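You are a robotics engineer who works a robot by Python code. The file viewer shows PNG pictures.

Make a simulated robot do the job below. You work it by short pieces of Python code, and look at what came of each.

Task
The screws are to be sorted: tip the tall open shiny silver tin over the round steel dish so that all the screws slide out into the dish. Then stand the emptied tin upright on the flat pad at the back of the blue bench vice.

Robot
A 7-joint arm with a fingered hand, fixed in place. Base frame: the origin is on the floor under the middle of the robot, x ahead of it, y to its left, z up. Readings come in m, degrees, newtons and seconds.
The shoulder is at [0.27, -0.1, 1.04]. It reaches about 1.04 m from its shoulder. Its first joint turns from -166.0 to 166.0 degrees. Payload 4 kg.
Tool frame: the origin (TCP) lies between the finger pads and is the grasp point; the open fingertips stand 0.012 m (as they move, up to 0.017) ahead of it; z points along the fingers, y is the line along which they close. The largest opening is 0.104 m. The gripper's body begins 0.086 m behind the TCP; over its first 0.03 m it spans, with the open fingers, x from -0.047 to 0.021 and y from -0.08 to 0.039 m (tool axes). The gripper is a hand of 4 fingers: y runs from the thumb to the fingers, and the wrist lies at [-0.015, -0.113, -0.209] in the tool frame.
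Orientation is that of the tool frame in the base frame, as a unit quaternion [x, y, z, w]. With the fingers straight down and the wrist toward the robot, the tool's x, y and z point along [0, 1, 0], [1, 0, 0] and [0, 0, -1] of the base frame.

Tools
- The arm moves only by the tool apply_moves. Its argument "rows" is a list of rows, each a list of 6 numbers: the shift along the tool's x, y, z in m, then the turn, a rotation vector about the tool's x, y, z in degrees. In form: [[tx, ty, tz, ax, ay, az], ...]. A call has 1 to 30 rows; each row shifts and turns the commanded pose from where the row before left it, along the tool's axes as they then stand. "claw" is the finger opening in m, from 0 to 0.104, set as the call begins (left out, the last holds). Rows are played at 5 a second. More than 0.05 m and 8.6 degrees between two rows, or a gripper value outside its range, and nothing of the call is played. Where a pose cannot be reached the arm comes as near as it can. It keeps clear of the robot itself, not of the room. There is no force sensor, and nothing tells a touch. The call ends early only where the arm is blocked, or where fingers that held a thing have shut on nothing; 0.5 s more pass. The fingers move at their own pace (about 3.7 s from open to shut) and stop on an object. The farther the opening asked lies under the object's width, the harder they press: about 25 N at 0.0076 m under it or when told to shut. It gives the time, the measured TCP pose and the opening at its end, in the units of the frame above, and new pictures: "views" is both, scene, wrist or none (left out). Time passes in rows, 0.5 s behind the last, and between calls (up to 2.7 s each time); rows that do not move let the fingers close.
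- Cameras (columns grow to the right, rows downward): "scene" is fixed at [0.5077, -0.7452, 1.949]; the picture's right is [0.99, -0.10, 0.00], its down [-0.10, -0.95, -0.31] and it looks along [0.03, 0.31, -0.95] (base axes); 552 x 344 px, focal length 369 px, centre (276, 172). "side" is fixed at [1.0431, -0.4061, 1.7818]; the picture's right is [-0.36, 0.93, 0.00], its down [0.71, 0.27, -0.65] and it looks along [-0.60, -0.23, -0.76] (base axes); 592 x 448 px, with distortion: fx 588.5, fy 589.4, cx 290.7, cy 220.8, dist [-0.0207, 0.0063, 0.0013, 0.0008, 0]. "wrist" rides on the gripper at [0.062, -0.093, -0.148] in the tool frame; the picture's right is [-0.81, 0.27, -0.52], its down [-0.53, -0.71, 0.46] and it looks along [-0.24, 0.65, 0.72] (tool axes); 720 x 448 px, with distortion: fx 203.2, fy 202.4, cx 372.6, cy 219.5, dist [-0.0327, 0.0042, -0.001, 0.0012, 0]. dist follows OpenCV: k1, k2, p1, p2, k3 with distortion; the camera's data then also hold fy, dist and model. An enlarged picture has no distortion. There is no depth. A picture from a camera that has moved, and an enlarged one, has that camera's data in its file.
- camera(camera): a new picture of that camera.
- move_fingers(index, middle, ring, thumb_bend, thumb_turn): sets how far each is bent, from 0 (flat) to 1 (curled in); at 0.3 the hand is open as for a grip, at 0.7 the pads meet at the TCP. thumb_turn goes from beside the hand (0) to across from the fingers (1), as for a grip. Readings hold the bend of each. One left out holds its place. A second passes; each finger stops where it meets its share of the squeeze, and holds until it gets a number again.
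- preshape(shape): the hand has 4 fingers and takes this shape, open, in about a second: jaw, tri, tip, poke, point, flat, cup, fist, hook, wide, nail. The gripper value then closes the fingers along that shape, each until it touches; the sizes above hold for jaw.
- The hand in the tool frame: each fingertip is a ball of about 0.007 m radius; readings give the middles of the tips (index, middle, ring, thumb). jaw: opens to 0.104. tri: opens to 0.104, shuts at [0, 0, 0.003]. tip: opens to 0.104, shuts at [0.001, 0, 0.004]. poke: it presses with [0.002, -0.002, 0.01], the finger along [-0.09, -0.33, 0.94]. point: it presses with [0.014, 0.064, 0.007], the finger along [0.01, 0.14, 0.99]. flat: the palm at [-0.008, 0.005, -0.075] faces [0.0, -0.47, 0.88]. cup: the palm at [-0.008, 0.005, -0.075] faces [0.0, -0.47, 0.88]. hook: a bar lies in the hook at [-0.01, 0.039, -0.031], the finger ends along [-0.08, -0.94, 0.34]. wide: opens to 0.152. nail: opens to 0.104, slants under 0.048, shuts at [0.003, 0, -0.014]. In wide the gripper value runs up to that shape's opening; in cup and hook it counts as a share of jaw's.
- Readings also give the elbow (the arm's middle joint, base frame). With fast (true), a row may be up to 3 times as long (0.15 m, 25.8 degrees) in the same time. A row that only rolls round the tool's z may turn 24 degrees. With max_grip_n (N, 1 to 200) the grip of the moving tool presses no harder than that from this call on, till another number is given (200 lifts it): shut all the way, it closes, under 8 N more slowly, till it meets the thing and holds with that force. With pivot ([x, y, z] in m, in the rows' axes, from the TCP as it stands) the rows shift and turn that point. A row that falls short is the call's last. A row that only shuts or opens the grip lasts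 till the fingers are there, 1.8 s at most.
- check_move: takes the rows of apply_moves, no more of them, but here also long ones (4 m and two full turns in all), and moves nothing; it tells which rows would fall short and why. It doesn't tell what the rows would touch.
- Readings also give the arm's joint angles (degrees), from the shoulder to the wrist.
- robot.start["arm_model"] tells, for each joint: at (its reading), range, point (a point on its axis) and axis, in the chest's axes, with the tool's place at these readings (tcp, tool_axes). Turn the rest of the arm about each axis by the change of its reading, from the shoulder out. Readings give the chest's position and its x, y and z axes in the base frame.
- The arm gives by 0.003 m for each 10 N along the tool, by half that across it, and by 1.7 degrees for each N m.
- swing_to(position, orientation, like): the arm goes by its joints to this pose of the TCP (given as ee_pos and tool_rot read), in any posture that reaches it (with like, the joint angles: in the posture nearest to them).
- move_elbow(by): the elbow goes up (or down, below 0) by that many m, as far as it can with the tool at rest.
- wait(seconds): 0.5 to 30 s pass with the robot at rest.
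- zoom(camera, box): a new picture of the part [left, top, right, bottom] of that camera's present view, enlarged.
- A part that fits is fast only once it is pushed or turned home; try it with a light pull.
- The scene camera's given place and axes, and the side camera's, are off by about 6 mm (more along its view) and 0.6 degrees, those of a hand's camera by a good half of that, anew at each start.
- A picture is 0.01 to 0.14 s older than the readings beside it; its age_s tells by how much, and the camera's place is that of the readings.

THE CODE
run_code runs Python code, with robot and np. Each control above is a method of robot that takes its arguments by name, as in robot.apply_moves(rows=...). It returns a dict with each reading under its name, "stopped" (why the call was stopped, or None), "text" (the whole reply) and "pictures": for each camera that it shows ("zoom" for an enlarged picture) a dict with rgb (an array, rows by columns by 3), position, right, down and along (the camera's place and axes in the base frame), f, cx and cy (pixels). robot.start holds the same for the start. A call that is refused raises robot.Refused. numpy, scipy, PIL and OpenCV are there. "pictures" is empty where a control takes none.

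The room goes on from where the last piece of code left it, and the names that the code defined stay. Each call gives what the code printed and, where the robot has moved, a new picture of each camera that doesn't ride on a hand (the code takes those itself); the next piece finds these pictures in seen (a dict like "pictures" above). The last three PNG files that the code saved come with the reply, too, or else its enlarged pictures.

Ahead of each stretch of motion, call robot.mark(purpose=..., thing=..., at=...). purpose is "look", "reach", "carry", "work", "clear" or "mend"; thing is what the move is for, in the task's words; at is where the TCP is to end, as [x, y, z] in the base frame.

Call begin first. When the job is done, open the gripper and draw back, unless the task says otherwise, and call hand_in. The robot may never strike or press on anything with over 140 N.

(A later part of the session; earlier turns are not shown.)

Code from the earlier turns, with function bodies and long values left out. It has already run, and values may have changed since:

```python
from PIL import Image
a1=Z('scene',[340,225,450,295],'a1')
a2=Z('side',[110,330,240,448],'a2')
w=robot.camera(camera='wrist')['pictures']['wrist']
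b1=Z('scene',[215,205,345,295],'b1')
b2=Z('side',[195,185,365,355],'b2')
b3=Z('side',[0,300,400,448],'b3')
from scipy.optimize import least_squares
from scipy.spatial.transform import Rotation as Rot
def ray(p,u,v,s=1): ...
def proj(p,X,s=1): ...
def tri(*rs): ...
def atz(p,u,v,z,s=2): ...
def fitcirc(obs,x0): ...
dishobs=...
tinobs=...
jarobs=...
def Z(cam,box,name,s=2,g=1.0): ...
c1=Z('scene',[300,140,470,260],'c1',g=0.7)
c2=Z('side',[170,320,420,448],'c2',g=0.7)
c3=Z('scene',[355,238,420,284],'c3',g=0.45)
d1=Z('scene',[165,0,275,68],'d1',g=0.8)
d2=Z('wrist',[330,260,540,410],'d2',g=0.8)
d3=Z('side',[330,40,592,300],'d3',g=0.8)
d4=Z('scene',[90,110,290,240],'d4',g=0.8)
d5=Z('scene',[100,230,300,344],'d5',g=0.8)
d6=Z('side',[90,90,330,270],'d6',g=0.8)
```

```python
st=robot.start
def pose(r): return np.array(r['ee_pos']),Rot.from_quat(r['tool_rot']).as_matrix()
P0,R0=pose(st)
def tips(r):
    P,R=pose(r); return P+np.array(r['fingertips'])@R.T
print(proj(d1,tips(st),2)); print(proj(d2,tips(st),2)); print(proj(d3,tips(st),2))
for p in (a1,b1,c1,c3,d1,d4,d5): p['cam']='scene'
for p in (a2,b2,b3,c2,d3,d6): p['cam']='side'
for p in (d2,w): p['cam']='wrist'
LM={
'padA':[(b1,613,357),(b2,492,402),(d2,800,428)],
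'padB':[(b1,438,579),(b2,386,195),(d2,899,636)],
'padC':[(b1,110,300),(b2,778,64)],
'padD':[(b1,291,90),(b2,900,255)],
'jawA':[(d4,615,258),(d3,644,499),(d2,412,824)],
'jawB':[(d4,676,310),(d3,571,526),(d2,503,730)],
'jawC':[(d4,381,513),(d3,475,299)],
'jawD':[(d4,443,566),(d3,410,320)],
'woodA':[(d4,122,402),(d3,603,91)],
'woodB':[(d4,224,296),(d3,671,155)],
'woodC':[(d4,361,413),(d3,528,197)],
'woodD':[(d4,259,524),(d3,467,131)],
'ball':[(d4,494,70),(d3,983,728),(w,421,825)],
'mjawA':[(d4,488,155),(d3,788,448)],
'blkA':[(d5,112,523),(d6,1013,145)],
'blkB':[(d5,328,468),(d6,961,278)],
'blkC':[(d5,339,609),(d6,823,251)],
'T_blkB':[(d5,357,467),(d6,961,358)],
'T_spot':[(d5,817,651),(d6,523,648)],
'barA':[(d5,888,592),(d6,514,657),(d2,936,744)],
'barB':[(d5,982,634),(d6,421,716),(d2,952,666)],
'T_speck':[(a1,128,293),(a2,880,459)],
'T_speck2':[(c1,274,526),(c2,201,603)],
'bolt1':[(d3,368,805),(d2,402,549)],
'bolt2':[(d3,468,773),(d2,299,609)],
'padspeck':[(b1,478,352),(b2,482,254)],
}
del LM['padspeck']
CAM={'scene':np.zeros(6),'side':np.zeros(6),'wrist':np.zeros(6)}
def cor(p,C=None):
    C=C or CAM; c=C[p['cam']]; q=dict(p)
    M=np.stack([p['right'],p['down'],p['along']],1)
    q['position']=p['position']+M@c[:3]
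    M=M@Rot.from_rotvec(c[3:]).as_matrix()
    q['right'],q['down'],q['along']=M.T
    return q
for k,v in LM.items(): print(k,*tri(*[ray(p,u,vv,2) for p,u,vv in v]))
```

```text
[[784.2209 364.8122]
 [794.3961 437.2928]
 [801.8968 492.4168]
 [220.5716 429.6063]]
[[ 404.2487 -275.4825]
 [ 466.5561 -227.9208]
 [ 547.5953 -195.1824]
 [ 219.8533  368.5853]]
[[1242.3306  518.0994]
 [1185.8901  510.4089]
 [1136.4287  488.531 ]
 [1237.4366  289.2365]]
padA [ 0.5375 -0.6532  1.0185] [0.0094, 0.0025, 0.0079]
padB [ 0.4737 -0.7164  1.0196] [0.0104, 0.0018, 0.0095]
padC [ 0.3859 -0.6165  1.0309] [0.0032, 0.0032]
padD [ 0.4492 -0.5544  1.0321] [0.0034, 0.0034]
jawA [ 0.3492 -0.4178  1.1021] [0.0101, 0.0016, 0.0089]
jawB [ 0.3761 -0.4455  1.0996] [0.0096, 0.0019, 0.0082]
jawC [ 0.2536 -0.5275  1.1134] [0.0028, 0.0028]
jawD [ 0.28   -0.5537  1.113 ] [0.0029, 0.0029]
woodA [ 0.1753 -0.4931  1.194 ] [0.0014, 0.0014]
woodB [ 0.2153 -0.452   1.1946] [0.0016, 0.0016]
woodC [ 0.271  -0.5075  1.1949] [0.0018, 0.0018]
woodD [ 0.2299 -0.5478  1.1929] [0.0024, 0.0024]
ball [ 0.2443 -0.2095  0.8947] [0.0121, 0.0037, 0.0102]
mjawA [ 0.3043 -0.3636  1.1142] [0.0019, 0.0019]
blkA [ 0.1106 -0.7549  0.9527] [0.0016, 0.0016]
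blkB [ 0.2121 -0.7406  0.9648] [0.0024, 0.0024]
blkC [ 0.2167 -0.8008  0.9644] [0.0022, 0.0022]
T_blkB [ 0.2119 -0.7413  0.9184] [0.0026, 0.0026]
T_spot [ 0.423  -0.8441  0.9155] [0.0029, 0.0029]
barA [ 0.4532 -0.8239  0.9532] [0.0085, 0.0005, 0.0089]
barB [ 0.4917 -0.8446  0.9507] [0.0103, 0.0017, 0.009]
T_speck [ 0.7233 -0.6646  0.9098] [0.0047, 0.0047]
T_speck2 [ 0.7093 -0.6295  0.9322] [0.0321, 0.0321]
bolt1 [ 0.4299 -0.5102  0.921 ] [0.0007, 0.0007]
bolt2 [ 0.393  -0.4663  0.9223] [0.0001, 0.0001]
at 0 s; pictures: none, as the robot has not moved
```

```python
from PIL import ImageDraw
def Z(cam,box,name,s=2,g=1.0,pts=None):
    r=robot.zoom(camera=cam,box=box)
    p=r['pictures']['zoom']; p['cam']=cam
    show(p,name,s,g,pts)
    return p
def show(p,name,s=2,g=1.0,pts=None,rad=2):
    a=(255*(p['rgb']/255.)**g).astype(np.uint8)
    im=Image.fromarray(a); im=im.resize((im.width*s,im.height*s),Image.BICUBIC)
    if pts is not None:
        d=ImageDraw.Draw(im)
        for u,v in proj(cor(p),pts,s): d.ellipse([u-rad,v-rad,u+rad,v+rad],fill=(255,0,0))
    im.save(name+'.png')
e1=Z('side',[500,125,592,205],'e1',g=0.6,pts=tips(st))
e2=Z('wrist',[320,170,450,360],'e2',g=0.9,pts=tips(st))
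e3=Z('scene',[180,15,265,65],'e3',g=0.7,pts=tips(st))
```

```text
at 0 s; pictures: e1.png, e2.png, e3.png
```

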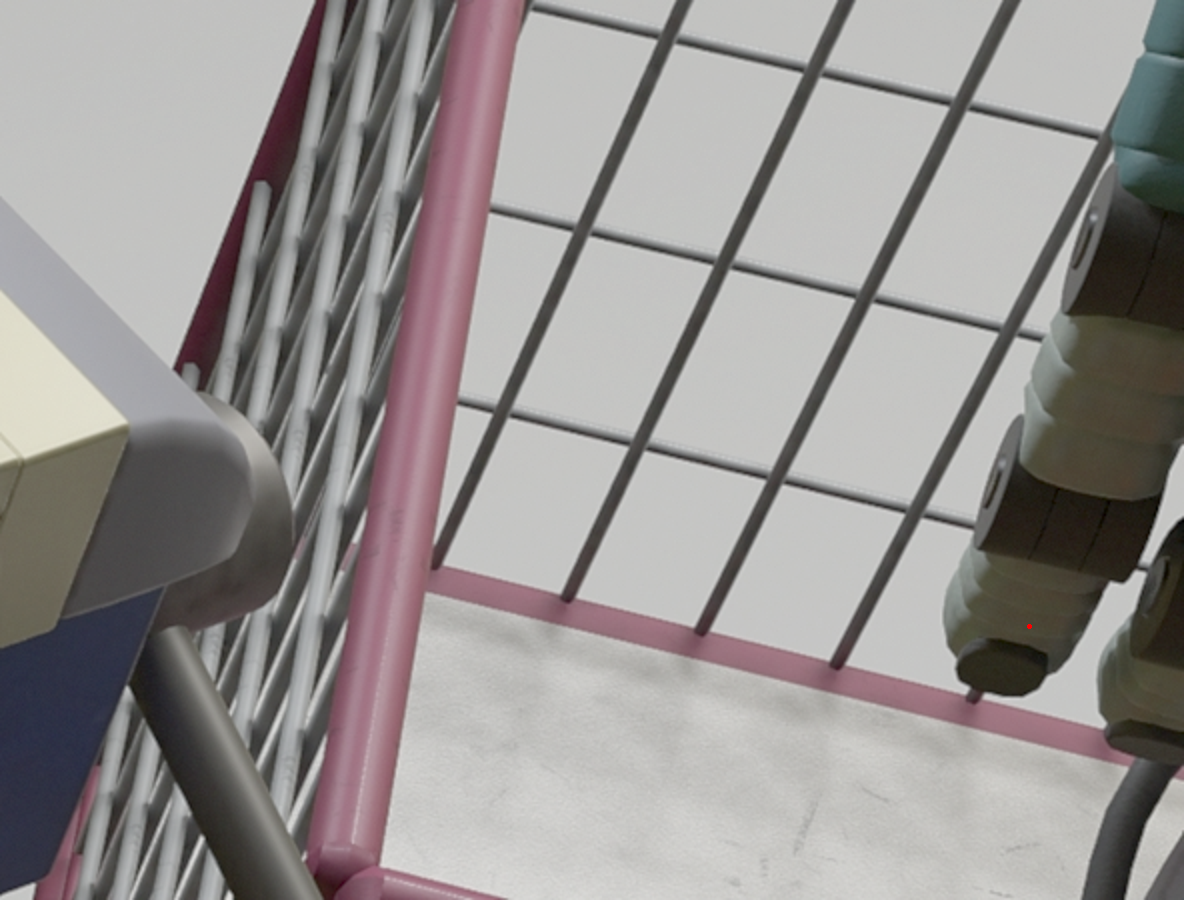

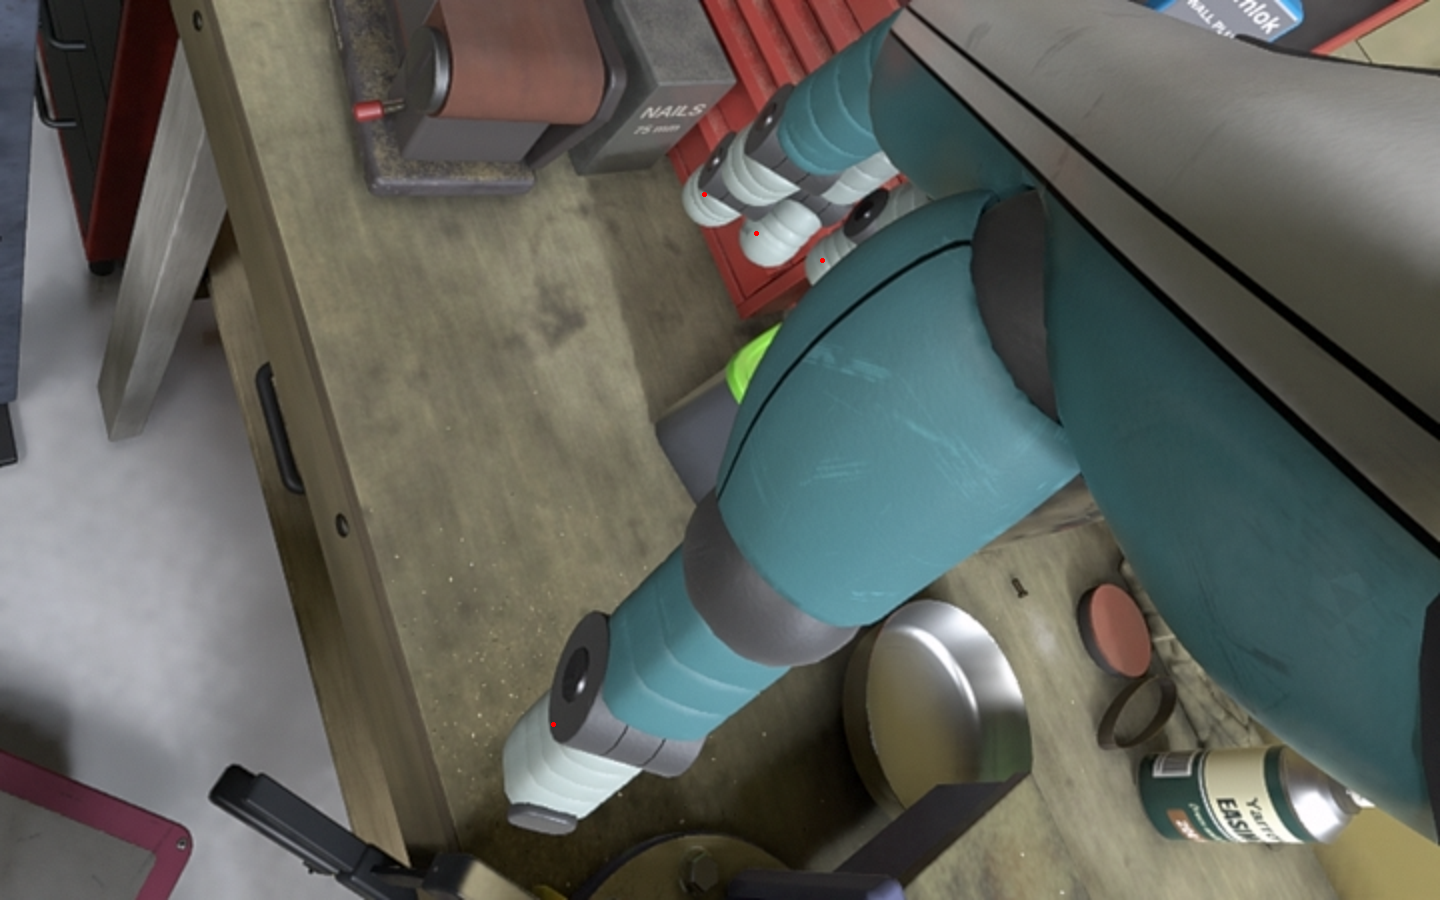

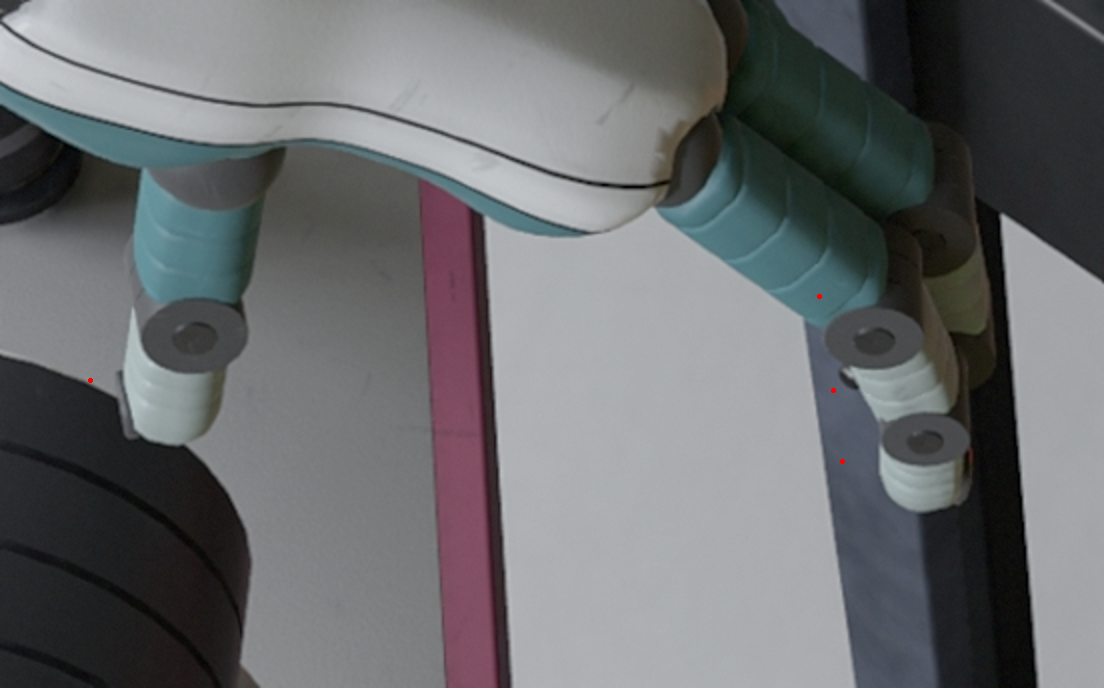

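```python
LM.pop('T_speck2',None)
LM['T_bolt']=[(a1,200,634),(d2,787,203)]
T0=tips(st)
KN=[(e3,171,404,T0[3],0.0015),(e3,918,477,T0[2],0.0015),(e1,1008,628,T0[2],0.0015),(e2,709,200,T0[0],0.0015),(e2,768,240,T0[1],0.0015),(e2,545,768,T0[3],0.0015)]
LM['bolt0']=LM.pop('T_bolt')
SAMEZ=[['padA','padB','padC','padD'],['jawA','jawB','jawC','jawD','mjawA'],['woodA','woodB','woodC','woodD'],['T_blkB','T_spot','T_speck']]
def bundle():
    global CAM,PT
    names=list(LM)
    x0=np.r_[np.concatenate([CAM[c] for c in ('scene','side','wrist')]),np.concatenate([tri(*[ray(cor(p),u,v,2) for p,u,v in LM[k]])[0] for k in names])]
    def res(x):
        C={'scene':x[:6],'side':x[6:12],'wrist':x[12:18]}; X=dict(zip(names,x[18:].reshape(-1,3)))
        r=[]
        for c,k in (('scene',1),('side',1),('wrist',0.65)):
            r+=list(C[c]/(k*np.array([.005,.005,.009,.008,.008,.008])))
        def e(p,u,v,P,sg):
            q=cor(p,C); o,d=ray(q,u,v,2); t=np.cross(P-o,d); return [t@q['right']/sg,t@q['down']/sg]
        for k in names:
            for p,u,v in LM[k]: r+=e(p,u,v,X[k],0.0012 if p['cam']=='wrist' else 0.0007)
        for p,u,v,P,sg in KN: r+=e(p,u,v,P,sg)
        for g in SAMEZ:
            z=np.array([X[k][2] for k in g]); r+=list((z-z.mean())/0.0007)
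        return np.array(r)
    o=least_squares(res,x0,x_scale=0.01)
    CAM={'scene':o.x[:6],'side':o.x[6:12],'wrist':o.x[12:18]}; PT=dict(zip(names,o.x[18:].reshape(-1,3)))
    cov=np.linalg.inv(o.jac.T@o.jac)
    print('cost',o.cost,len(o.fun),np.abs(o.fun).max(),'sd padA',np.sqrt(np.diag(cov)[18:21]))
    for c in CAM: print(c,CAM[c][:3],np.degrees(CAM[c][3:]))
bundle()
for k in PT: print(k,PT[k])
cc=lambda obs:[(cor(p),a,s) for p,a,s in obs]
print('dish',fitcirc(cc(dishobs),[0.6,-0.7,0.9,0.08]))
print('tin',fitcirc(cc(tinobs),[0.8,-0.7,1.0,0.05]))
print('jar',fitcirc(cc(jarobs),[0.9,-0.8,1.0,0.05]))
```

```text
cost 22.974446015627727 160 1.8987340027513022 sd padA [0.002  0.0029 0.0028]
scene [-0.0061 -0.0013 -0.0001] [ 0.0811 -0.3706 -0.1776]
side [-0.0013 -0.0049 -0.0015] [-0.3919  0.2476  0.0973]
wrist [-0.0005 -0.001   0.0079] [ 0.2014 -0.1108 -0.1266]
padA [ 0.5358 -0.6488  1.0182]
padB [ 0.4728 -0.7121  1.0185]
padC [ 0.3743 -0.6139  1.0182]
padD [ 0.438  -0.5508  1.0185]
jawA [ 0.3472 -0.4143  1.1012]
jawB [ 0.3746 -0.4421  1.1005]
jawC [ 0.239  -0.5236  1.1009]
jawD [ 0.2662 -0.5502  1.1009]
woodA [ 0.1597 -0.489   1.1835]
woodB [ 0.1999 -0.4471  1.1837]
woodC [ 0.2568 -0.5036  1.184 ]
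woodD [ 0.2161 -0.5446  1.1834]
ball [ 0.2416 -0.2061  0.8924]
mjawA [ 0.2894 -0.3566  1.101 ]
blkA [ 0.0921 -0.7549  0.9337]
blkB [ 0.1965 -0.7401  0.9478]
blkC [ 0.2015 -0.8013  0.9475]
T_blkB [ 0.1953 -0.7409  0.8987]
T_spot [ 0.412  -0.8449  0.8987]
barA [ 0.4521 -0.8198  0.9507]
barB [ 0.4911 -0.84    0.9502]
T_speck [ 0.7172 -0.6621  0.898 ]
bolt1 [ 0.4356 -0.5049  0.9256]
bolt2 [ 0.3993 -0.4616  0.9277]
bolt0 [ 0.7204 -0.7558  0.9034]
dish (array([ 0.5764, -0.6579,  0.9428,  0.0745]), np.float64(0.0009390605313466527))
tin (array([ 0.7707, -0.6939,  1.0402,  0.041 ]), np.float64(0.0013422818793924277))
jar (array([ 0.8356, -0.7605,  1.0403,  0.0409]), np.float64(0.0010850287230123323))
at 0 s; pictures: none, as the robot has not moved
```

```python
TZ=0.899
def T2(p,a,q,b): return tri(ray(cor(p),*a,2),ray(cor(q),*b,2))
def fit2(p,pts,z):
    P=np.array([atz(cor(p),u,v,z) for u,v in pts])
    o=least_squares(lambda x:np.hypot(P[:,0]-x[0],P[:,1]-x[1])-x[2],[*P[:,:2].mean(0),0.04]);return o.x
print('tin base',fit2(a1,[(183,370),(195,310),(230,265),(190,425),(215,475),(260,520),(320,543)],TZ+0.002))
TC=np.array([0.7707,-0.6939])
def sil(p,u,v,c):
    o,d=ray(cor(p),u,v,2); t=((c-o[:2])@d[:2])/(d[:2]@d[:2]); X=o+t*d
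    return round(np.linalg.norm(X[:2]-c),4),round(X[2],4)
for uv in [(738,268),(750,295),(770,360),(800,465),(820,540),(832,610),(290,460),(296,490),(330,565),(380,665)]: print('side sil',uv,sil(a2,*uv,TC))
for uv in [(400,92),(340,115),(280,148),(220,180),(640,590),(560,613),(480,625),(400,634)]: print('scene sil',uv,sil(c3,*uv,TC))
print('glove f1',T2(a1,(620,50),a2,(710,683)))
print('glove f2',T2(a1,(690,32),a2,(693,737)))
print('glove f3',T2(a1,(745,30),a2,(628,843)))
print('glove thumb',T2(a1,(735,243),a2,(400,740)))
print('sand block',T2(c1,(607,430),c2,(250,802)))
print('green',T2(c1,(132,228),c2,(868,364)),T2(c1,(410,368),c2,(493,622)),T2(c1,(222,59),c2,(1073,595)))
print('toolbox corner',T2(c1,(617,9),c2,(788,780)))
print('bag',T2(c1,(300,490),c2,(442,574)),T2(c1,(478,598),c2,(182,776)),T2(c1,(395,372),c2,(533,800)))
print('primer base',fit2(a1,[(454,60),(465,10),(460,110),(490,165),(560,215),(620,230),(660,225)],TZ))
print('primer top?',[atz(cor(a2),u,v,1.02) for u,v in [(710,782),(780,787),(840,818)]])
print('pad bottom',T2(b2,(513,523),d2,(685,443)))
print('vice shoulder',T2(b1,(255,12),b2,(970,203)),T2(b1,(35,275),d3,(243,487)))
print('dish floor',fit2(b1,[(730,230),(830,280),(887,400),(850,515),(620,265)],TZ+0.004))
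```

```text
tin base [ 0.7702 -0.694   0.0433]
side sil (738, 268) (np.float64(0.0416), np.float64(1.0347))
side sil (750, 295) (np.float64(0.0424), np.float64(1.0233))
side sil (770, 360) (np.float64(0.0428), np.float64(0.9958))
side sil (800, 465) (np.float64(0.0431), np.float64(0.9485))
side sil (820, 540) (np.float64(0.043), np.float64(0.9122))
side sil (832, 610) (np.float64(0.0417), np.float64(0.877))
side sil (290, 460) (np.float64(0.0425), np.float64(1.0345))
side sil (296, 490) (np.float64(0.0438), np.float64(1.0235))
side sil (330, 565) (np.float64(0.0441), np.float64(0.9908))
side sil (380, 665) (np.float64(0.0439), np.float64(0.9426))
scene sil (400, 92) (np.float64(0.0428), np.float64(1.0288))
scene sil (340, 115) (np.float64(0.0438), np.float64(0.9911))
scene sil (280, 148) (np.float64(0.0433), np.float64(0.946))
scene sil (220, 180) (np.float64(0.0429), np.float64(0.8971))
scene sil (640, 590) (np.float64(0.0416), np.float64(1.0563))
scene sil (560, 613) (np.float64(0.0434), np.float64(1.012))
scene sil (480, 625) (np.float64(0.0437), np.float64(0.9635))
scene sil (400, 634) (np.float64(0.0435), np.float64(0.9099))
glove f1 (array([ 0.8176, -0.628 ,  1.0468]), [0.0004, 0.0004])
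glove f2 (array([ 0.8308, -0.6251,  1.0573]), [0.0015, 0.0015])
glove f3 (array([ 0.8476, -0.6269,  1.0519]), [0.0005, 0.0005])
glove thumb (array([ 0.841 , -0.6765,  1.0335]), [0.0006, 0.0006])
sand block (array([ 0.8126, -0.5866,  1.0306]), [0.0004, 0.0004])
green (array([ 0.6182, -0.4694,  1.0176]), [0.0003, 0.0003]) (array([ 0.7352, -0.5468,  1.0145]), [0.0001, 0.0001]) (array([ 0.6706, -0.3919,  1.0207]), [0.0004, 0.0004])
toolbox corner (array([ 0.8052, -0.4428,  1.1652]), [0.0014, 0.0014])
bag (array([ 0.6929, -0.5835,  0.9311]), [0.0, 0.0]) (array([ 0.7755, -0.6402,  0.9064]), [0.0002, 0.0002]) (array([ 0.7495, -0.5296,  0.9264]), [0.0002, 0.0002])
primer base [ 0.8632 -0.616   0.0434]
primer top? [array([ 0.8252, -0.6285,  1.02  ]), array([ 0.8217, -0.6169,  1.02  ]), array([ 0.8229, -0.6049,  1.02  ])]
pad bottom (array([ 0.5301, -0.6465,  0.9449]), [0.0006, 0.0006])
vice shoulder (array([ 0.4309, -0.5308,  1.0456]), [0.0011, 0.0011]) (array([ 0.3542, -0.607 ,  1.0442]), [0.0009, 0.0009])
dish floor [ 0.5767 -0.6564  0.0608]
at 0 s; pictures: none, as the robot has not moved
```

```python
AM=st['arm_model']; CP=np.array(st['chest position']); CA=np.array(st['chest axes']).T
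QA=np.array(AM['at']); AP=np.array(AM['point']); AX=np.array(AM['axis']); AX/=np.linalg.norm(AX,axis=1)[:,None]; RG=np.array(AM['range'])
def fk(q):
    R=np.eye(3);t=np.zeros(3);pts=[]
    Rs=Rot.from_rotvec(AX*np.radians(np.array(q)-QA)[:,None]).as_matrix()
    for i in range(7):
        pts.append(R@AP[i]+t)
        t=t+R@(AP[i]-Rs[i]@AP[i]); R=R@Rs[i]
    return CP+CA@(R@np.array(AM['tcp'])+t),CA@R@np.array(AM['tool_axes']).T,CP+np.array(pts)@CA.T
def ik(P,R,q0,wc=0.0):
    def res(q):
        p,r,_=fk(q)
        return np.r_[(p-P)*1000,Rot.from_matrix(r@R.T).as_rotvec()*300,(q-q0)*0.02,wc*((q-RG.mean(1))/(np.ptp(RG,axis=1)/2))**3]
    o=least_squares(res,np.clip(q0,RG[:,0]+.01,RG[:,1]-.01),bounds=(RG[:,0],RG[:,1])); return o.x,np.linalg.norm(o.fun[:6])
def hd(a): a=np.radians(a); return np.array([np.cos(a),np.sin(a),0.])
UP=np.array([0,0,1.])
def Rgrasp(th,ph):
    f=hd(th);p=np.radians(ph); z=f*np.cos(p)-UP*np.sin(p); x=UP*np.cos(p)+f*np.sin(p); return np.stack([x,np.cross(z,x),z],1)
def sdbox(c,ang,hx,hy,z0,z1):
    u=hd(ang)[:2];v=hd(ang+90)[:2];c=np.array(c)
    def f(P):
        q=np.stack([np.abs((P[:,:2]-c)@u)-hx,np.abs((P[:,:2]-c)@v)-hy,np.abs(P[:,2]-(z0+z1)/2)-(z1-z0)/2],1)
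        return np.linalg.norm(np.maximum(q,0),axis=1)+np.minimum(q.max(1),0)
    return f
def sdcyl(c,r,z0,z1):
    def f(P):
        q=np.stack([np.linalg.norm(P[:,:2]-c,axis=1)-r,np.abs(P[:,2]-(z0+z1)/2)-(z1-z0)/2],1)
        return np.linalg.norm(np.maximum(q,0),axis=1)+np.minimum(q.max(1),0)
    return f
DC=np.array([0.5764,-0.6579]);DR=0.0745;DZ=0.943
PADC=np.mean([PT[k] for k in ('padA','padB','padC','padD')],0)
def sddish(P):
    r=np.linalg.norm(P[:,:2]-DC,axis=1); A=np.array([0.061,0.9]);B=np.array([DR,DZ]);Q=np.stack([r,P[:,2]],1)
    t=np.clip((Q-A)@(B-A)/((B-A)@(B-A)),0,1); return np.linalg.norm(Q-A-t[:,None]*(B-A),axis=1)
print('spray',T2(b3,(238,262),d2,(1215,462)), atz(cor(b3),315,440,0.9))
OBS={'table':lambda P:P[:,2]-TZ+10*np.maximum(0,((P[:,:2]-[0.41,-0.40])@hd(135)[:2])-0.03),
'pad':sdbox(PADC[:2],-45,0.0695,0.045,0.945,1.0185),
'vice1':sdbox([0.385,-0.56],-45,0.03,0.065,0.9,1.05),
'vice2':sdbox([0.29,-0.465],-45,0.095,0.08,0.9,1.102),
'wood':sdbox([0.208,-0.496],-45,0.04,0.03,0.9,1.185),
'dish':sddish,
'green':sdbox([0.703,-0.469],-33.5,0.078,0.055,0.9,1.02),
'toolbox':sdbox(np.array([0.805,-0.443])+0.15*hd(-45)[:2]+0.2*hd(45)[:2],-45,0.16,0.2,0.9,1.17),
'bag':sdbox([0.752,-0.586],-37,0.055,0.04,0.9,0.945),
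'jar':sdcyl([0.8356,-0.7605],0.046,0.9,1.04),
'primer':sdcyl([0.863,-0.616],0.044,0.9,1.025),
'glove1':sdcyl([0.8176,-0.628],0.009,1.025,1.057),'glove1b':sdcyl([0.83,-0.648],0.01,1.02,1.05),'glove2':sdcyl([0.841,-0.6765],0.013,1.02,1.047),'glove3':sdcyl([0.85,-0.64],0.027,1.02,1.067),
'sand':sdbox(np.array([0.8126,-0.5866])+0.03*hd(-43)[:2]+0.047*hd(47)[:2],-43,0.03,0.047,1.015,1.04),
'spray':sdcyl([0.665,-0.905],0.035,0.9,1.07)}
def seg(a,b,r0,r1,n): return [[*(np.array(a)+(np.array(b)-a)*t),r0+(r1-r0)*t] for t in np.linspace(0,1,n)]
def handsph(w):
    y=w/2+0.007; S=[]
    for x,xk in ((0.006,0.011),(-0.011,-0.013),(-0.028,-0.037)):
        S+=seg([x,y,0.003],[(x+xk)/2,y+0.007,-0.037],0.008,0.01,5)+seg([(x+xk)/2,y+0.007,-0.037],[xk,0.035,-0.07],0.01,0.012,4)
    S+=seg([0,-y,0.002],[0.003,-y,-0.045],0.008,0.012,5)+seg([0.003,-y,-0.045],[0.005,-0.035,-0.1],0.012,0.02,4)
    for x in (0.003,-0.013,-0.029): S+=seg([x,0.022,-0.083],[x,-0.055,-0.122],0.018,0.02,6)
    S+=seg([-0.015,-0.062,-0.14],[-0.015,-0.113,-0.209],0.042,0.052,4)
    S+=[[0.062,-0.093,-0.148,0.025],[0.06,-0.105,-0.165,0.028]]
    return np.array(S)
TH,TR,TRIM=0.141,0.0433,0.041
an=np.radians(np.arange(0,360,10))
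TINP=np.concatenate([np.stack([r*np.cos(an),r*np.sin(an),0*an+h],1) for h,r in [(h,TR) for h in np.linspace(0,0.126,10)]+[(TH,TRIM)]])
def clear(P,R,w,q=None,tin=None,n=4,extra=None):
    S=handsph(w); C=P+S[:,:3]@R.T; r=S[:,3]; out=[]
    O=dict(OBS); O.update(extra or {})
    for k,f in O.items():
        out.append((round(float((f(C)-r).min()),3),'hand-'+k))
        if q is not None:
            J=fk(q)[2]; A=np.array(seg(J[3],J[5],0.06,0.05,10)); out.append((round(float((f(A[:,:3])-A[:,3]).min()),3),'arm-'+k))
        if tin is not None:
            X=P+(tin[0]+TINP@tin[1].T)@R.T; out.append((round(float(f(X).min()),3),'tin-'+k))
    return sorted(out)[:n]
TC=np.array([0.7705,-0.694])
for th in (-5,-10,-15):
  for ph in (8,12,16):
    R=Rgrasp(th,ph);P=np.r_[TC,0.984]+0.002*hd(th)
    q,e=ik(P,R,np.array([55,40,0,90,0,-40,80.]))
    print(th,ph,q.round(0),round(e,1),clear(P,R,0.104,q,n=5))
```

```text
spray (array([ 0.6186, -0.9252,  1.0561]), [0.0, 0.0]) [ 0.6284 -0.9147  0.9   ]
-5 8 [ 61.  46.   5. 104. -18. -54.  90.] 0.0 [(0.003, 'hand-dish'), (0.009, 'arm-dish'), (0.011, 'hand-jar'), (0.031, 'hand-bag'), (0.034, 'hand-primer')]
-5 12 [ 60.  45.   5. 104. -18. -49.  88.] 0.0 [(0.01, 'hand-jar'), (0.013, 'hand-dish'), (0.023, 'arm-dish'), (0.031, 'hand-bag'), (0.034, 'hand-primer')]
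-5 16 [ 60.  43.   5. 104. -17. -45.  87.] 0.0 [(0.01, 'hand-jar'), (0.023, 'hand-dish'), (0.03, 'hand-bag'), (0.034, 'hand-primer'), (0.037, 'arm-dish')]
-10 8 [ 58.  46.   4. 106.  -9. -55.  87.] 0.0 [(0.005, 'hand-dish'), (0.016, 'hand-jar'), (0.017, 'arm-dish'), (0.017, 'arm-green'), (0.021, 'hand-bag')]
-10 12 [ 57.  44.   3. 105.  -9. -50.  85.] 0.0 [(0.014, 'hand-dish'), (0.016, 'hand-jar'), (0.02, 'arm-green'), (0.022, 'hand-green'), (0.028, 'hand-bag')]
-10 16 [ 56.  43.   3. 105.  -8. -45.  83.] 0.0 [(0.015, 'hand-jar'), (0.021, 'hand-green'), (0.023, 'arm-green'), (0.024, 'hand-dish'), (0.029, 'hand-primer')]
-15 8 [ 55.  45.   3. 106.  -0. -55.  83.] 0.0 [(-0.003, 'arm-green'), (0.002, 'hand-green'), (0.009, 'hand-dish'), (0.013, 'hand-bag'), (0.021, 'hand-jar')]
-15 12 [ 54.  44.   2. 106.   0. -51.  81.] 0.0 [(0.001, 'hand-green'), (0.002, 'arm-green'), (0.018, 'hand-dish'), (0.021, 'hand-bag'), (0.021, 'hand-jar')]
-15 16 [ 53.  42.   1. 106.   1. -46.  79.] 0.0 [(0.001, 'hand-green'), (0.003, 'arm-green'), (0.02, 'hand-jar'), (0.025, 'hand-primer'), (0.027, 'hand-dish')]
at 0 s; pictures: none, as the robot has not moved
```

```python
GTH,GPH=-9,14
RGs=Rgrasp(GTH,GPH); PG=np.r_[TC,0.984]+0.002*hd(GTH)
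# tin frame: x=forward f, y=left, z=axis, origin bottom centre
RT0=np.stack([hd(GTH),hd(GTH+90),UP],1); TIN=(RGs.T@(np.r_[TC,TZ]-PG),RGs.T@RT0)
def tinR(t,psi,be):
    # be: 0 fingers under, 90 forward, 180 thumb under
    return (Rot.from_euler('z',psi,degrees=True)*Rot.from_euler('y',t,degrees=True)*Rot.from_euler('z',90-be,degrees=True)).as_matrix()
def tool_from_tin(B,RT):
    R=RT@TIN[1].T; return B-R@TIN[0],R
def pourpose(t,psi,be,lip):
    RT=tinR(t,psi,be); s=np.cos(np.radians(t))*hd(psi)-np.sin(np.radians(t))*UP
    return tool_from_tin(np.array(lip)-TRIM*s-TH*RT[:,2],RT)
qg,_=ik(PG,RGs,np.array([55,40,0,90,0,-40,80.]))
def lerp_pose(A,B,t):
    return A[0]+(B[0]-A[0])*t, Rot.from_rotvec(Rot.from_matrix(B[1]@A[1].T).as_rotvec()*t).as_matrix()@A[1]
def track(poses,q,w=0.0866,tin=True,wc=0.3,names=None,n=3):
    prev=fk(q)[:2]
    for i,ps in enumerate(poses):
        for t in (0.25,0.5,0.75,1): q,e=ik(*lerp_pose(prev,ps,t),q,wc)
        prev=ps; h=ps[1]@[0,.6,.8]
        print(names[i] if names else i,ps[0].round(3),q.round(0),round(e,1),'h',round(np.degrees(np.arctan2(h[1],h[0]))),round(np.degrees(np.arcsin(-h[2]))),clear(*ps,w,q,TIN if tin else None,n=n))
    return q
for psi,be in [(190,0),(175,0),(175,15),(160,0),(160,15),(175,-15)]:
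    print('psi',psi,'be',be)
    L=np.r_[DC,0]-0.036*hd(psi)
    ts=[45,90,110,130,150]
    track([(PG+[0,0,.05],RGs)]+[pourpose(t,psi+(30 if t==45 else 0),be,L+[0,0,z]) for t,z in zip(ts,[1.07,.99,.965,.957,.957])],qg,names=[0]+ts)
```

```text
psi 190 be 0
0 [ 0.772 -0.694  1.034] [ 58.  38.   4. 105. -11. -42.  85.] 0.0 h -47 11 [(0.004, 'tin-bag'), (0.004, 'tin-jar'), (0.015, 'hand-jar')]
45 [ 0.666 -0.609  1.059] [ 45.  18.  -1. 122.  57. -24.  84.] 0.0 h -70 34 [(-0.001, 'tin-green'), (0.024, 'tin-bag'), (0.043, 'hand-green')]
90 [ 0.667 -0.644  1.031] [ 58.  24.  13. 117.  57. -24. 134.] 0.0 h -66 37 [(0.019, 'hand-green'), (0.021, 'hand-bag'), (0.021, 'hand-dish')]
110 [ 0.65  -0.647  1.023] [ 85.  30.  39. 123.  25. -31. 167.] 0.0 h -53 30 [(0.012, 'hand-dish'), (0.023, 'hand-bag'), (0.03, 'hand-green')]
130 [ 0.628 -0.651  1.024] [109.  46.  65. 127.  11. -42. 172.] 0.0 h -45 20 [(-0.017, 'hand-vice1'), (-0.006, 'arm-vice2'), (0.007, 'hand-pad')]
150 [ 0.605 -0.655  1.026] [120.  68.  78. 130.  -1. -47. 172.] 0.0 h -42 8 [(-0.072, 'arm-vice2'), (-0.056, 'arm-wood'), (-0.035, 'hand-vice1')]
psi 175 be 0
0 [ 0.772 -0.694  1.034] [ 58.  38.   4. 105. -11. -42.  85.] 0.0 h -47 11 [(0.004, 'tin-bag'), (0.004, 'tin-jar'), (0.015, 'hand-jar')]
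45 [ 0.675 -0.634  1.059] [ 45.  23.   4. 114.  84. -37.  69.] 0.0 h -85 34 [(0.011, 'tin-green'), (0.027, 'tin-bag'), (0.037, 'hand-green')]
90 [ 0.668 -0.668  1.031] [ 49.  29.   7. 108.  82. -32. 121.] 0.0 h -81 37 [(0.021, 'hand-dish'), (0.024, 'hand-green'), (0.029, 'hand-bag')]
110 [ 0.651 -0.666  1.023] [ 63.  29.  20. 117.  46. -34. 165.] 0.0 h -68 30 [(0.012, 'hand-dish'), (0.023, 'hand-green'), (0.031, 'hand-bag')]
130 [ 0.629 -0.664  1.024] [ 98.  44.  60. 124.  28. -54. 172.] 0.0 h -60 20 [(0.018, 'hand-dish'), (0.02, 'hand-green'), (0.025, 'tin-pad')]
150 [ 0.605 -0.662  1.026] [111.  66.  76. 129.   9. -67. 172.] 0.0 h -57 8 [(-0.057, 'arm-wood'), (-0.053, 'arm-vice2'), (0.005, 'arm-vice1')]
psi 175 be 15
0 [ 0.772 -0.694  1.034] [ 58.  38.   4. 105. -11. -42.  85.] 0.0 h -47 11 [(0.004, 'tin-bag'), (0.004, 'tin-jar'), (0.015, 'hand-jar')]
45 [ 0.675 -0.634  1.059] [ 47.  26.  10. 103. 113. -48.  45.] 0.0 h -100 44 [(0.012, 'tin-green'), (0.027, 'tin-bag'), (0.039, 'hand-green')]
90 [ 0.668 -0.668  1.03 ] [ 52.  27.   8. 102. 125. -27.  82.] 0.0 h -77 51 [(0.031, 'hand-green'), (0.032, 'hand-dish'), (0.034, 'hand-bag')]
110 [ 0.651 -0.666  1.022] [ 28.  27. -30. 113. 126.   8.  97.] 0.0 h -58 42 [(0.022, 'hand-dish'), (0.032, 'tin-dish'), (0.037, 'hand-bag')]
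130 [ 0.629 -0.664  1.024] [ 25.  29. -40. 122. 144.  36.  90.] 0.0 h -47 28 [(0.001, 'hand-vice1'), (0.024, 'tin-pad'), (0.025, 'hand-dish')]
150 [ 0.605 -0.662  1.026] [ 32.  32. -37. 128. 151.  62.  93.] 0.0 h -43 13 [(-0.032, 'hand-vice1'), (-0.01, 'hand-pad'), (-0.004, 'hand-vice2')]
psi 160 be 0
0 [ 0.772 -0.694  1.034] [ 58.  38.   4. 105. -11. -42.  85.] 0.0 h -47 11 [(0.004, 'tin-bag'), (0.004, 'tin-jar'), (0.015, 'hand-jar')]
45 [ 0.678 -0.66   1.059] [ 46.  30.  10. 102.  98. -52.  64.] 0.0 h -100 34 [(0.035, 'tin-bag'), (0.038, 'hand-green'), (0.044, 'tin-glove1')]
90 [ 0.662 -0.691  1.031] [ 47.  34.   7.  98.  98. -45. 116.] 0.0 h -96 37 [(0.021, 'hand-dish'), (0.034, 'hand-green'), (0.041, 'hand-bag')]
110 [ 0.646 -0.685  1.023] [ 50.  32.   8. 109.  70. -39. 156.] 0.0 h -83 30 [(0.012, 'hand-dish'), (0.02, 'hand-green'), (0.032, 'tin-dish')]
130 [ 0.625 -0.678  1.024] [ 87.  43.  54. 118.  43. -64. 172.] 0.0 h -75 20 [(0.008, 'hand-green'), (0.018, 'hand-dish'), (0.02, 'arm-green')]
150 [ 0.602 -0.67   1.026] [103.  67.  75. 124.  18. -84. 172.] 0.0 h -72 8 [(-0.045, 'arm-wood'), (-0.037, 'arm-vice2'), (-0.006, 'hand-green')]
psi 160 be 15
0 [ 0.772 -0.694  1.034] [ 58.  38.   4. 105. -11. -42.  85.] 0.0 h -47 11 [(0.004, 'tin-bag'), (0.004, 'tin-jar'), (0.015, 'hand-jar')]
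45 [ 0.678 -0.66   1.059] [ 48.  34.  13.  90. 118. -63.  49.] 0.0 h -115 44 [(0.028, 'hand-toolbox'), (0.03, 'arm-toolbox'), (0.035, 'tin-bag')]
90 [ 0.662 -0.691  1.03 ] [ 52.  33.  10.  93. 124. -41.  92.] 0.0 h -92 51 [(0.032, 'hand-dish'), (0.045, 'hand-bag'), (0.045, 'tin-dish')]
110 [ 0.646 -0.685  1.022] [ 48.  28.  -1. 107.  91. -18. 138.] 0.0 h -73 42 [(0.022, 'hand-dish'), (0.032, 'tin-dish'), (0.048, 'hand-bag')]
130 [ 0.625 -0.678  1.024] [ 96.  39.  57. 118.  43. -43. 172.] 0.0 h -62 28 [(0.024, 'tin-pad'), (0.025, 'hand-dish'), (0.034, 'tin-dish')]
150 [ 0.603 -0.67   1.026] [112.  66.  80. 127.  19. -64. 172.] 0.0 h -58 13 [(-0.05, 'arm-wood'), (-0.035, 'arm-vice2'), (0.006, 'tin-pad')]
psi 175 be -15
0 [ 0.772 -0.694  1.034] [ 58.  38.   4. 105. -11. -42.  85.] 0.0 h -47 11 [(0.004, 'tin-bag'), (0.004, 'tin-jar'), (0.015, 'hand-jar')]
45 [ 0.676 -0.634  1.06 ] [ 51.  24.   8. 122.  47. -40.  97.] 0.0 h -73 24 [(0.012, 'tin-green'), (0.027, 'tin-bag'), (0.03, 'hand-green')]
90 [ 0.668 -0.668  1.032] [ 54.  34.  16. 113.  59. -52. 139.] 0.0 h -83 22 [(-0.006, 'hand-green'), (0.014, 'hand-dish'), (0.018, 'arm-green')]
110 [ 0.65  -0.666  1.023] [ 62.  35.  23. 118.  43. -57. 166.] 0.0 h -76 17 [(-0.018, 'hand-green'), (-0.005, 'arm-green'), (0.006, 'hand-dish')]
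130 [ 0.628 -0.664  1.025] [ 88.  48.  54. 122.  27. -75. 172.] 0.0 h -72 10 [(-0.025, 'hand-green'), (-0.002, 'arm-green'), (0.013, 'hand-dish')]
150 [ 0.604 -0.662  1.026] [102.  67.  71. 126.   9. -87. 172.] 0.0 h -70 1 [(-0.051, 'arm-wood'), (-0.044, 'arm-vice2'), (-0.013, 'hand-green')]
at 0 s; pictures: none, as the robot has not moved
```

```python
OBS['spray']=sdcyl([0.621,-0.922],0.035,0.9,1.07)
for psis,bes in [([45,70,80,90,100],[150,130,110,90,70]),([45,85,85,85,85],[150,120,100,80,65]),([55,100,100,100,100],[150,120,100,80,65]),([55,110,115,120,125],[150,120,100,80,65]),([55,130,130,130,130],[150,100,80,60,45]),([55,150,150,150,150],[150,60,50,40,30])]:
    print('psi',psis,'be',bes)
    ts=[45,90,110,130,150]
    track([(PG+[0,0,.05],RGs)]+[pourpose(t,psi,be,np.r_[DC,z]-0.036*hd(psi)+0.018*np.sin(np.radians(psi))**2*hd(psi-90)) for t,z,psi,be in zip(ts,[1.07,.99,.965,.957,.957],psis,bes)],qg,names=[0]+ts)
```

```text
psi [45, 70, 80, 90, 100] be [150, 130, 110, 90, 70]
0 [ 0.772 -0.694  1.034] [ 58.  38.   4. 105. -11. -42.  85.] 0.0 h -47 11 [(0.004, 'tin-bag'), (0.004, 'tin-jar'), (0.015, 'hand-jar')]
45 [ 0.511 -0.739  1.059] [ 66.  30. -15. 120. -24. -62.  56.] 0.0 h -58 3 [(-0.033, 'hand-vice2'), (-0.032, 'arm-vice2'), (-0.014, 'hand-vice1')]
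90 [ 0.561 -0.75   1.029] [ 62.  36. -24. 104. -60. -64.  33.] 0.0 h -31 12 [(0.01, 'hand-vice1'), (0.014, 'hand-pad'), (0.017, 'arm-vice1')]
110 [ 0.581 -0.735  1.021] [ 52.  33. -29. 105. -69. -50.  18.] 0.0 h -34 25 [(0.022, 'hand-vice1'), (0.024, 'hand-pad'), (0.027, 'tin-pad')]
130 [ 0.594 -0.712  1.023] [ 36.  30. -37. 112. -52. -35. -14.] 0.0 h -47 28 [(0.016, 'hand-vice1'), (0.022, 'tin-pad'), (0.025, 'hand-pad')]
150 [ 0.598 -0.685  1.025] [ 10.  40. -59. 122. -14. -42. -47.] 0.0 h -62 17 [(0.016, 'hand-pad'), (0.017, 'tin-pad'), (0.029, 'tin-dish')]
psi [45, 85, 85, 85, 85] be [150, 120, 100, 80, 65]
0 [ 0.772 -0.694  1.034] [ 58.  38.   4. 105. -11. -42.  85.] 0.0 h -47 11 [(0.004, 'tin-bag'), (0.004, 'tin-jar'), (0.015, 'hand-jar')]
45 [ 0.511 -0.739  1.059] [ 66.  30. -15. 120. -24. -62.  56.] 0.0 h -58 3 [(-0.033, 'hand-vice2'), (-0.032, 'arm-vice2'), (-0.014, 'hand-vice1')]
90 [ 0.587 -0.751  1.029] [ 62.  40. -25.  91. -81. -67.  46.] 0.0 h -17 22 [(0.041, 'tin-pad'), (0.043, 'hand-pad'), (0.045, 'tin-dish')]
110 [ 0.588 -0.734  1.021] [ 49.  32. -31. 101. -82. -43.  27.] 0.0 h -34 34 [(0.03, 'tin-pad'), (0.031, 'tin-dish'), (0.036, 'hand-pad')]
130 [ 0.589 -0.713  1.023] [ 22.  33. -50. 110. -49. -22.  -7.] 0.0 h -62 33 [(0.021, 'tin-pad'), (0.029, 'hand-pad'), (0.029, 'tin-dish')]
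150 [ 0.591 -0.689  1.025] [ -4.  61. -78. 116. -17. -22. -15.] 0.0 h -82 18 [(0.008, 'hand-green'), (0.017, 'hand-pad'), (0.017, 'tin-pad')]
psi [55, 100, 100, 100, 100] be [150, 120, 100, 80, 65]
0 [ 0.772 -0.694  1.034] [ 58.  38.   4. 105. -11. -42.  85.] 0.0 h -47 11 [(0.004, 'tin-bag'), (0.004, 'tin-jar'), (0.015, 'hand-jar')]
45 [ 0.528 -0.751  1.059] [ 71.  33. -12. 114. -38. -63.  63.] 0.0 h -48 3 [(-0.024, 'arm-vice2'), (-0.014, 'hand-vice1'), (-0.012, 'arm-vice1')]
90 [ 0.611 -0.745  1.029] [ 65.  45. -22.  79. -90. -77.  48.] 0.0 h -2 22 [(0.045, 'tin-dish'), (0.051, 'hand-pad'), (0.052, 'tin-pad')]
110 [ 0.607 -0.729  1.021] [ 54.  35. -27.  94. -91. -55.  26.] 0.0 h -19 34 [(0.031, 'tin-dish'), (0.037, 'tin-pad'), (0.048, 'hand-pad')]
130 [ 0.603 -0.708  1.023] [ 36.  29. -35. 110. -61. -29. -13.] 0.0 h -47 33 [(0.024, 'tin-pad'), (0.027, 'hand-vice1'), (0.029, 'tin-dish')]
150 [ 0.598 -0.685  1.025] [  5.  45. -64. 121. -11. -37. -43.] 0.0 h -67 18 [(0.017, 'tin-pad'), (0.018, 'hand-pad'), (0.029, 'tin-dish')]
psi [55, 110, 115, 120, 125] be [150, 120, 100, 80, 65]
0 [ 0.772 -0.694  1.034] [ 58.  38.   4. 105. -11. -42.  85.] 0.0 h -47 11 [(0.004, 'tin-bag'), (0.004, 'tin-jar'), (0.015, 'hand-jar')]
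45 [ 0.528 -0.751  1.059] [ 71.  33. -12. 114. -38. -63.  63.] 0.0 h -48 3 [(-0.024, 'arm-vice2'), (-0.014, 'hand-vice1'), (-0.012, 'arm-vice1')]
90 [ 0.624 -0.739  1.029] [ 66.  49. -21.  70. -94. -85.  50.] 0.0 h 8 22 [(0.045, 'tin-dish'), (0.051, 'hand-pad'), (0.054, 'tin-spray')]
110 [ 0.622 -0.72   1.021] [ 57.  39. -26.  87. -98. -68.  24.] 0.0 h -4 34 [(0.031, 'tin-dish'), (0.042, 'tin-pad'), (0.048, 'hand-pad')]
130 [ 0.615 -0.698  1.023] [ 47.  29. -27. 107. -80. -45. -12.] 0.0 h -27 33 [(0.022, 'hand-vice1'), (0.024, 'tin-pad'), (0.027, 'hand-pad')]
150 [ 0.603 -0.676  1.025] [ 36.  29. -35. 123. -37. -52. -58.] 0.0 h -42 18 [(-0.019, 'hand-vice1'), (0.003, 'hand-pad'), (0.006, 'hand-vice2')]
psi [55, 130, 130, 130, 130] be [150, 100, 80, 60, 45]
0 [ 0.772 -0.694  1.034] [ 58.  38.   4. 105. -11. -42.  85.] 0.0 h -47 11 [(0.004, 'tin-bag'), (0.004, 'tin-jar'), (0.015, 'hand-jar')]
45 [ 0.528 -0.751  1.059] [ 71.  33. -12. 114. -38. -63.  63.] 0.0 h -48 3 [(-0.024, 'arm-vice2'), (-0.014, 'hand-vice1'), (-0.012, 'arm-vice1')]
90 [ 0.644 -0.721  1.029] [  60.   53.  -26.   54. -113.  -93.   51.] 0.0 h 25 41 [(0.045, 'tin-dish'), (0.058, 'tin-jar'), (0.068, 'tin-pad')]
110 [ 0.633 -0.709  1.021] [  48.   38.  -31.   85. -112.  -62.   23.] 0.0 h -6 49 [(0.031, 'tin-dish'), (0.047, 'tin-pad'), (0.059, 'hand-dish')]
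130 [ 0.618 -0.693  1.023] [ 38.  27. -32. 109. -78. -30. -19.] 0.0 h -40 38 [(0.024, 'tin-pad'), (0.032, 'hand-vice1'), (0.032, 'tin-dish')]
150 [ 0.603 -0.675  1.025] [ 13.  37. -55. 124. -18. -44. -62.] 0.0 h -58 19 [(0.011, 'tin-pad'), (0.023, 'hand-pad'), (0.026, 'hand-vice1')]
psi [55, 150, 150, 150, 150] be [150, 60, 50, 40, 30]
0 [ 0.772 -0.694  1.034] [ 58.  38.   4. 105. -11. -42.  85.] 0.0 h -47 11 [(0.004, 'tin-bag'), (0.004, 'tin-jar'), (0.015, 'hand-jar')]
45 [ 0.528 -0.751  1.059] [ 71.  33. -12. 114. -38. -63.  63.] 0.0 h -48 3 [(-0.024, 'arm-vice2'), (-0.014, 'hand-vice1'), (-0.012, 'arm-vice1')]
90 [ 0.658 -0.701  1.029] [  39.   46.  -37.   65. -140.  -75.   35.] 0.0 h 4 76 [(0.045, 'tin-dish'), (0.053, 'tin-jar'), (0.054, 'hand-dish')]
110 [ 0.643 -0.693  1.021] [  34.   33.  -35.   93. -127.  -41.   15.] 0.0 h -34 59 [(0.031, 'tin-dish'), (0.038, 'hand-dish'), (0.053, 'tin-pad')]
130 [ 0.624 -0.682  1.023] [ 33.  27. -33. 113. -66. -25. -46.] 0.0 h -45 38 [(0.024, 'tin-pad'), (0.028, 'hand-vice1'), (0.033, 'tin-dish')]
150 [ 0.603 -0.67   1.025] [ 19.  34. -48. 126. -19. -50. -75.] 0.0 h -53 17 [(0.005, 'hand-vice1'), (0.007, 'tin-pad'), (0.024, 'hand-pad')]
at 0 s; pictures: none, as the robot has not moved
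```

```python
from scipy.interpolate import CubicSpline, PchipInterpolator
from scipy.spatial.transform import RotationSpline
PG=np.r_[TC,0.982]+0.002*hd(GTH); TIN=(RGs.T@(np.r_[TC,TZ]-PG),RGs.T@RT0)
def torows(poses,A):
    rows=[]
    for B in poses:
        rows.append([float(x) for x in np.r_[A[1].T@(B[0]-A[0]),Rot.from_matrix(A[1].T@B[1]).as_rotvec(degrees=True)]]);A=B
    return rows
def timed(path,dm,da,r0=3,r1=3):
    u=np.linspace(0,1,400);ps=[path(x) for x in u];rw=np.array(torows(ps[1:],ps[0]))
    c=np.r_[0,np.cumsum(((np.linalg.norm(rw[:,:3],axis=1)/dm)**4+(np.linalg.norm(rw[:,3:],axis=1)/da)**4)**.25+1e-9)]
    n=1
    while True:
        k=np.arange(n); v=np.minimum(1,np.minimum((k+1)/(r0+1),(n-k)/(r1+1)))
        if v.sum()>=c[-1]: break
        n+=1
    return [path(x) for x in np.interp(np.cumsum(v)/v.sum()*c[-1],c,u)]
PRE=(PG-0.05*hd(GTH)+[0,0,0.055],RGs)
q0=np.array(st['joint angles'])
qpre,e=ik(*PRE,np.array([54,35,-5,110,-5,-42,80.]));print(qpre,e,clear(*PRE,0.104,qpre))
for t in np.linspace(0,1,11):
    q=q0+(qpre-q0)*t;p,r,J=fk(q);print(p.round(3),J[5].round(3),J[3].round(2),clear(p,r,0.104,q,n=2))
def lipat(psi,z,back=0.034,lat=0.013): return np.r_[DC,z]-back*hd(psi)+lat*hd(psi-90)
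plan=[fk(q0+(qpre-q0)*t)[:2] for t in np.linspace(0,1,9)[1:-1]]+[PRE,(PG,RGs),(PG+[-0.015,0.01,0.07],RGs)]+[pourpose(t,psi,be,lipat(psi,z)) for t,psi,be,z in [(80,85,122,1.0),(110,95,100,.962),(130,100,75,.955),(150,100,62,.955)]]
r=robot.check_move(rows=torows(plan,(P0,R0)));print(r['text'])
```

```text
[ 59.1342  34.9931   0.373  111.466  -16.3212 -46.2105  90.346 ] 0.0032727728598730904 [(0.036, 'hand-vice1'), (0.038, 'arm-vice1'), (0.041, 'hand-pad'), (0.043, 'arm-pad')]
[ 0.431 -0.235  1.307] [ 0.318 -0.25   1.517] [ 0.01 -0.08  1.38] [(0.24, 'hand-vice2'), (0.29, 'hand-wood')]
[ 0.497 -0.271  1.304] [ 0.373 -0.255  1.508] [ 0.06 -0.07  1.41] [(0.256, 'hand-vice2'), (0.302, 'hand-toolbox')]
[ 0.557 -0.316  1.295] [ 0.425 -0.271  1.489] [ 0.11 -0.06  1.44] [(0.239, 'hand-toolbox'), (0.263, 'hand-vice2')]
[ 0.61  -0.367  1.28 ] [ 0.472 -0.296  1.461] [ 0.17 -0.07  1.45] [(0.179, 'hand-toolbox'), (0.257, 'hand-green')]
[ 0.656 -0.422  1.259] [ 0.512 -0.328  1.424] [ 0.22 -0.09  1.46] [(0.14, 'hand-toolbox'), (0.218, 'hand-green')]
[ 0.692 -0.476  1.231] [ 0.542 -0.365  1.379] [ 0.27 -0.11  1.47] [(0.127, 'hand-toolbox'), (0.184, 'hand-green')]
[ 0.72  -0.529  1.199] [ 0.562 -0.406  1.328] [ 0.32 -0.15  1.46] [(0.092, 'hand-toolbox'), (0.151, 'hand-green')]
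[ 0.737 -0.578  1.161] [ 0.571 -0.446  1.27 ] [ 0.36 -0.19  1.45] [(0.1, 'hand-toolbox'), (0.115, 'hand-green')]
[ 0.744 -0.621  1.121] [ 0.569 -0.484  1.207] [ 0.38 -0.24  1.43] [(0.079, 'hand-green'), (0.089, 'hand-sand')]
[ 0.739 -0.658  1.079] [ 0.557 -0.517  1.141] [ 0.4  -0.29  1.4 ] [(0.058, 'hand-green'), (0.061, 'hand-glove1')]
[ 0.723 -0.686  1.037] [ 0.537 -0.542  1.073] [ 0.41 -0.34  1.36] [(0.036, 'hand-vice1'), (0.038, 'arm-vice1')]
every row is in reach
fingertips at the last pose, as now bent (base frame): [[0.645, -0.699, 1.009], [0.648, -0.705, 1.025], [0.652, -0.706, 1.041], [0.536, -0.671, 1.042]]
at 0 s; pictures: scene, side
```

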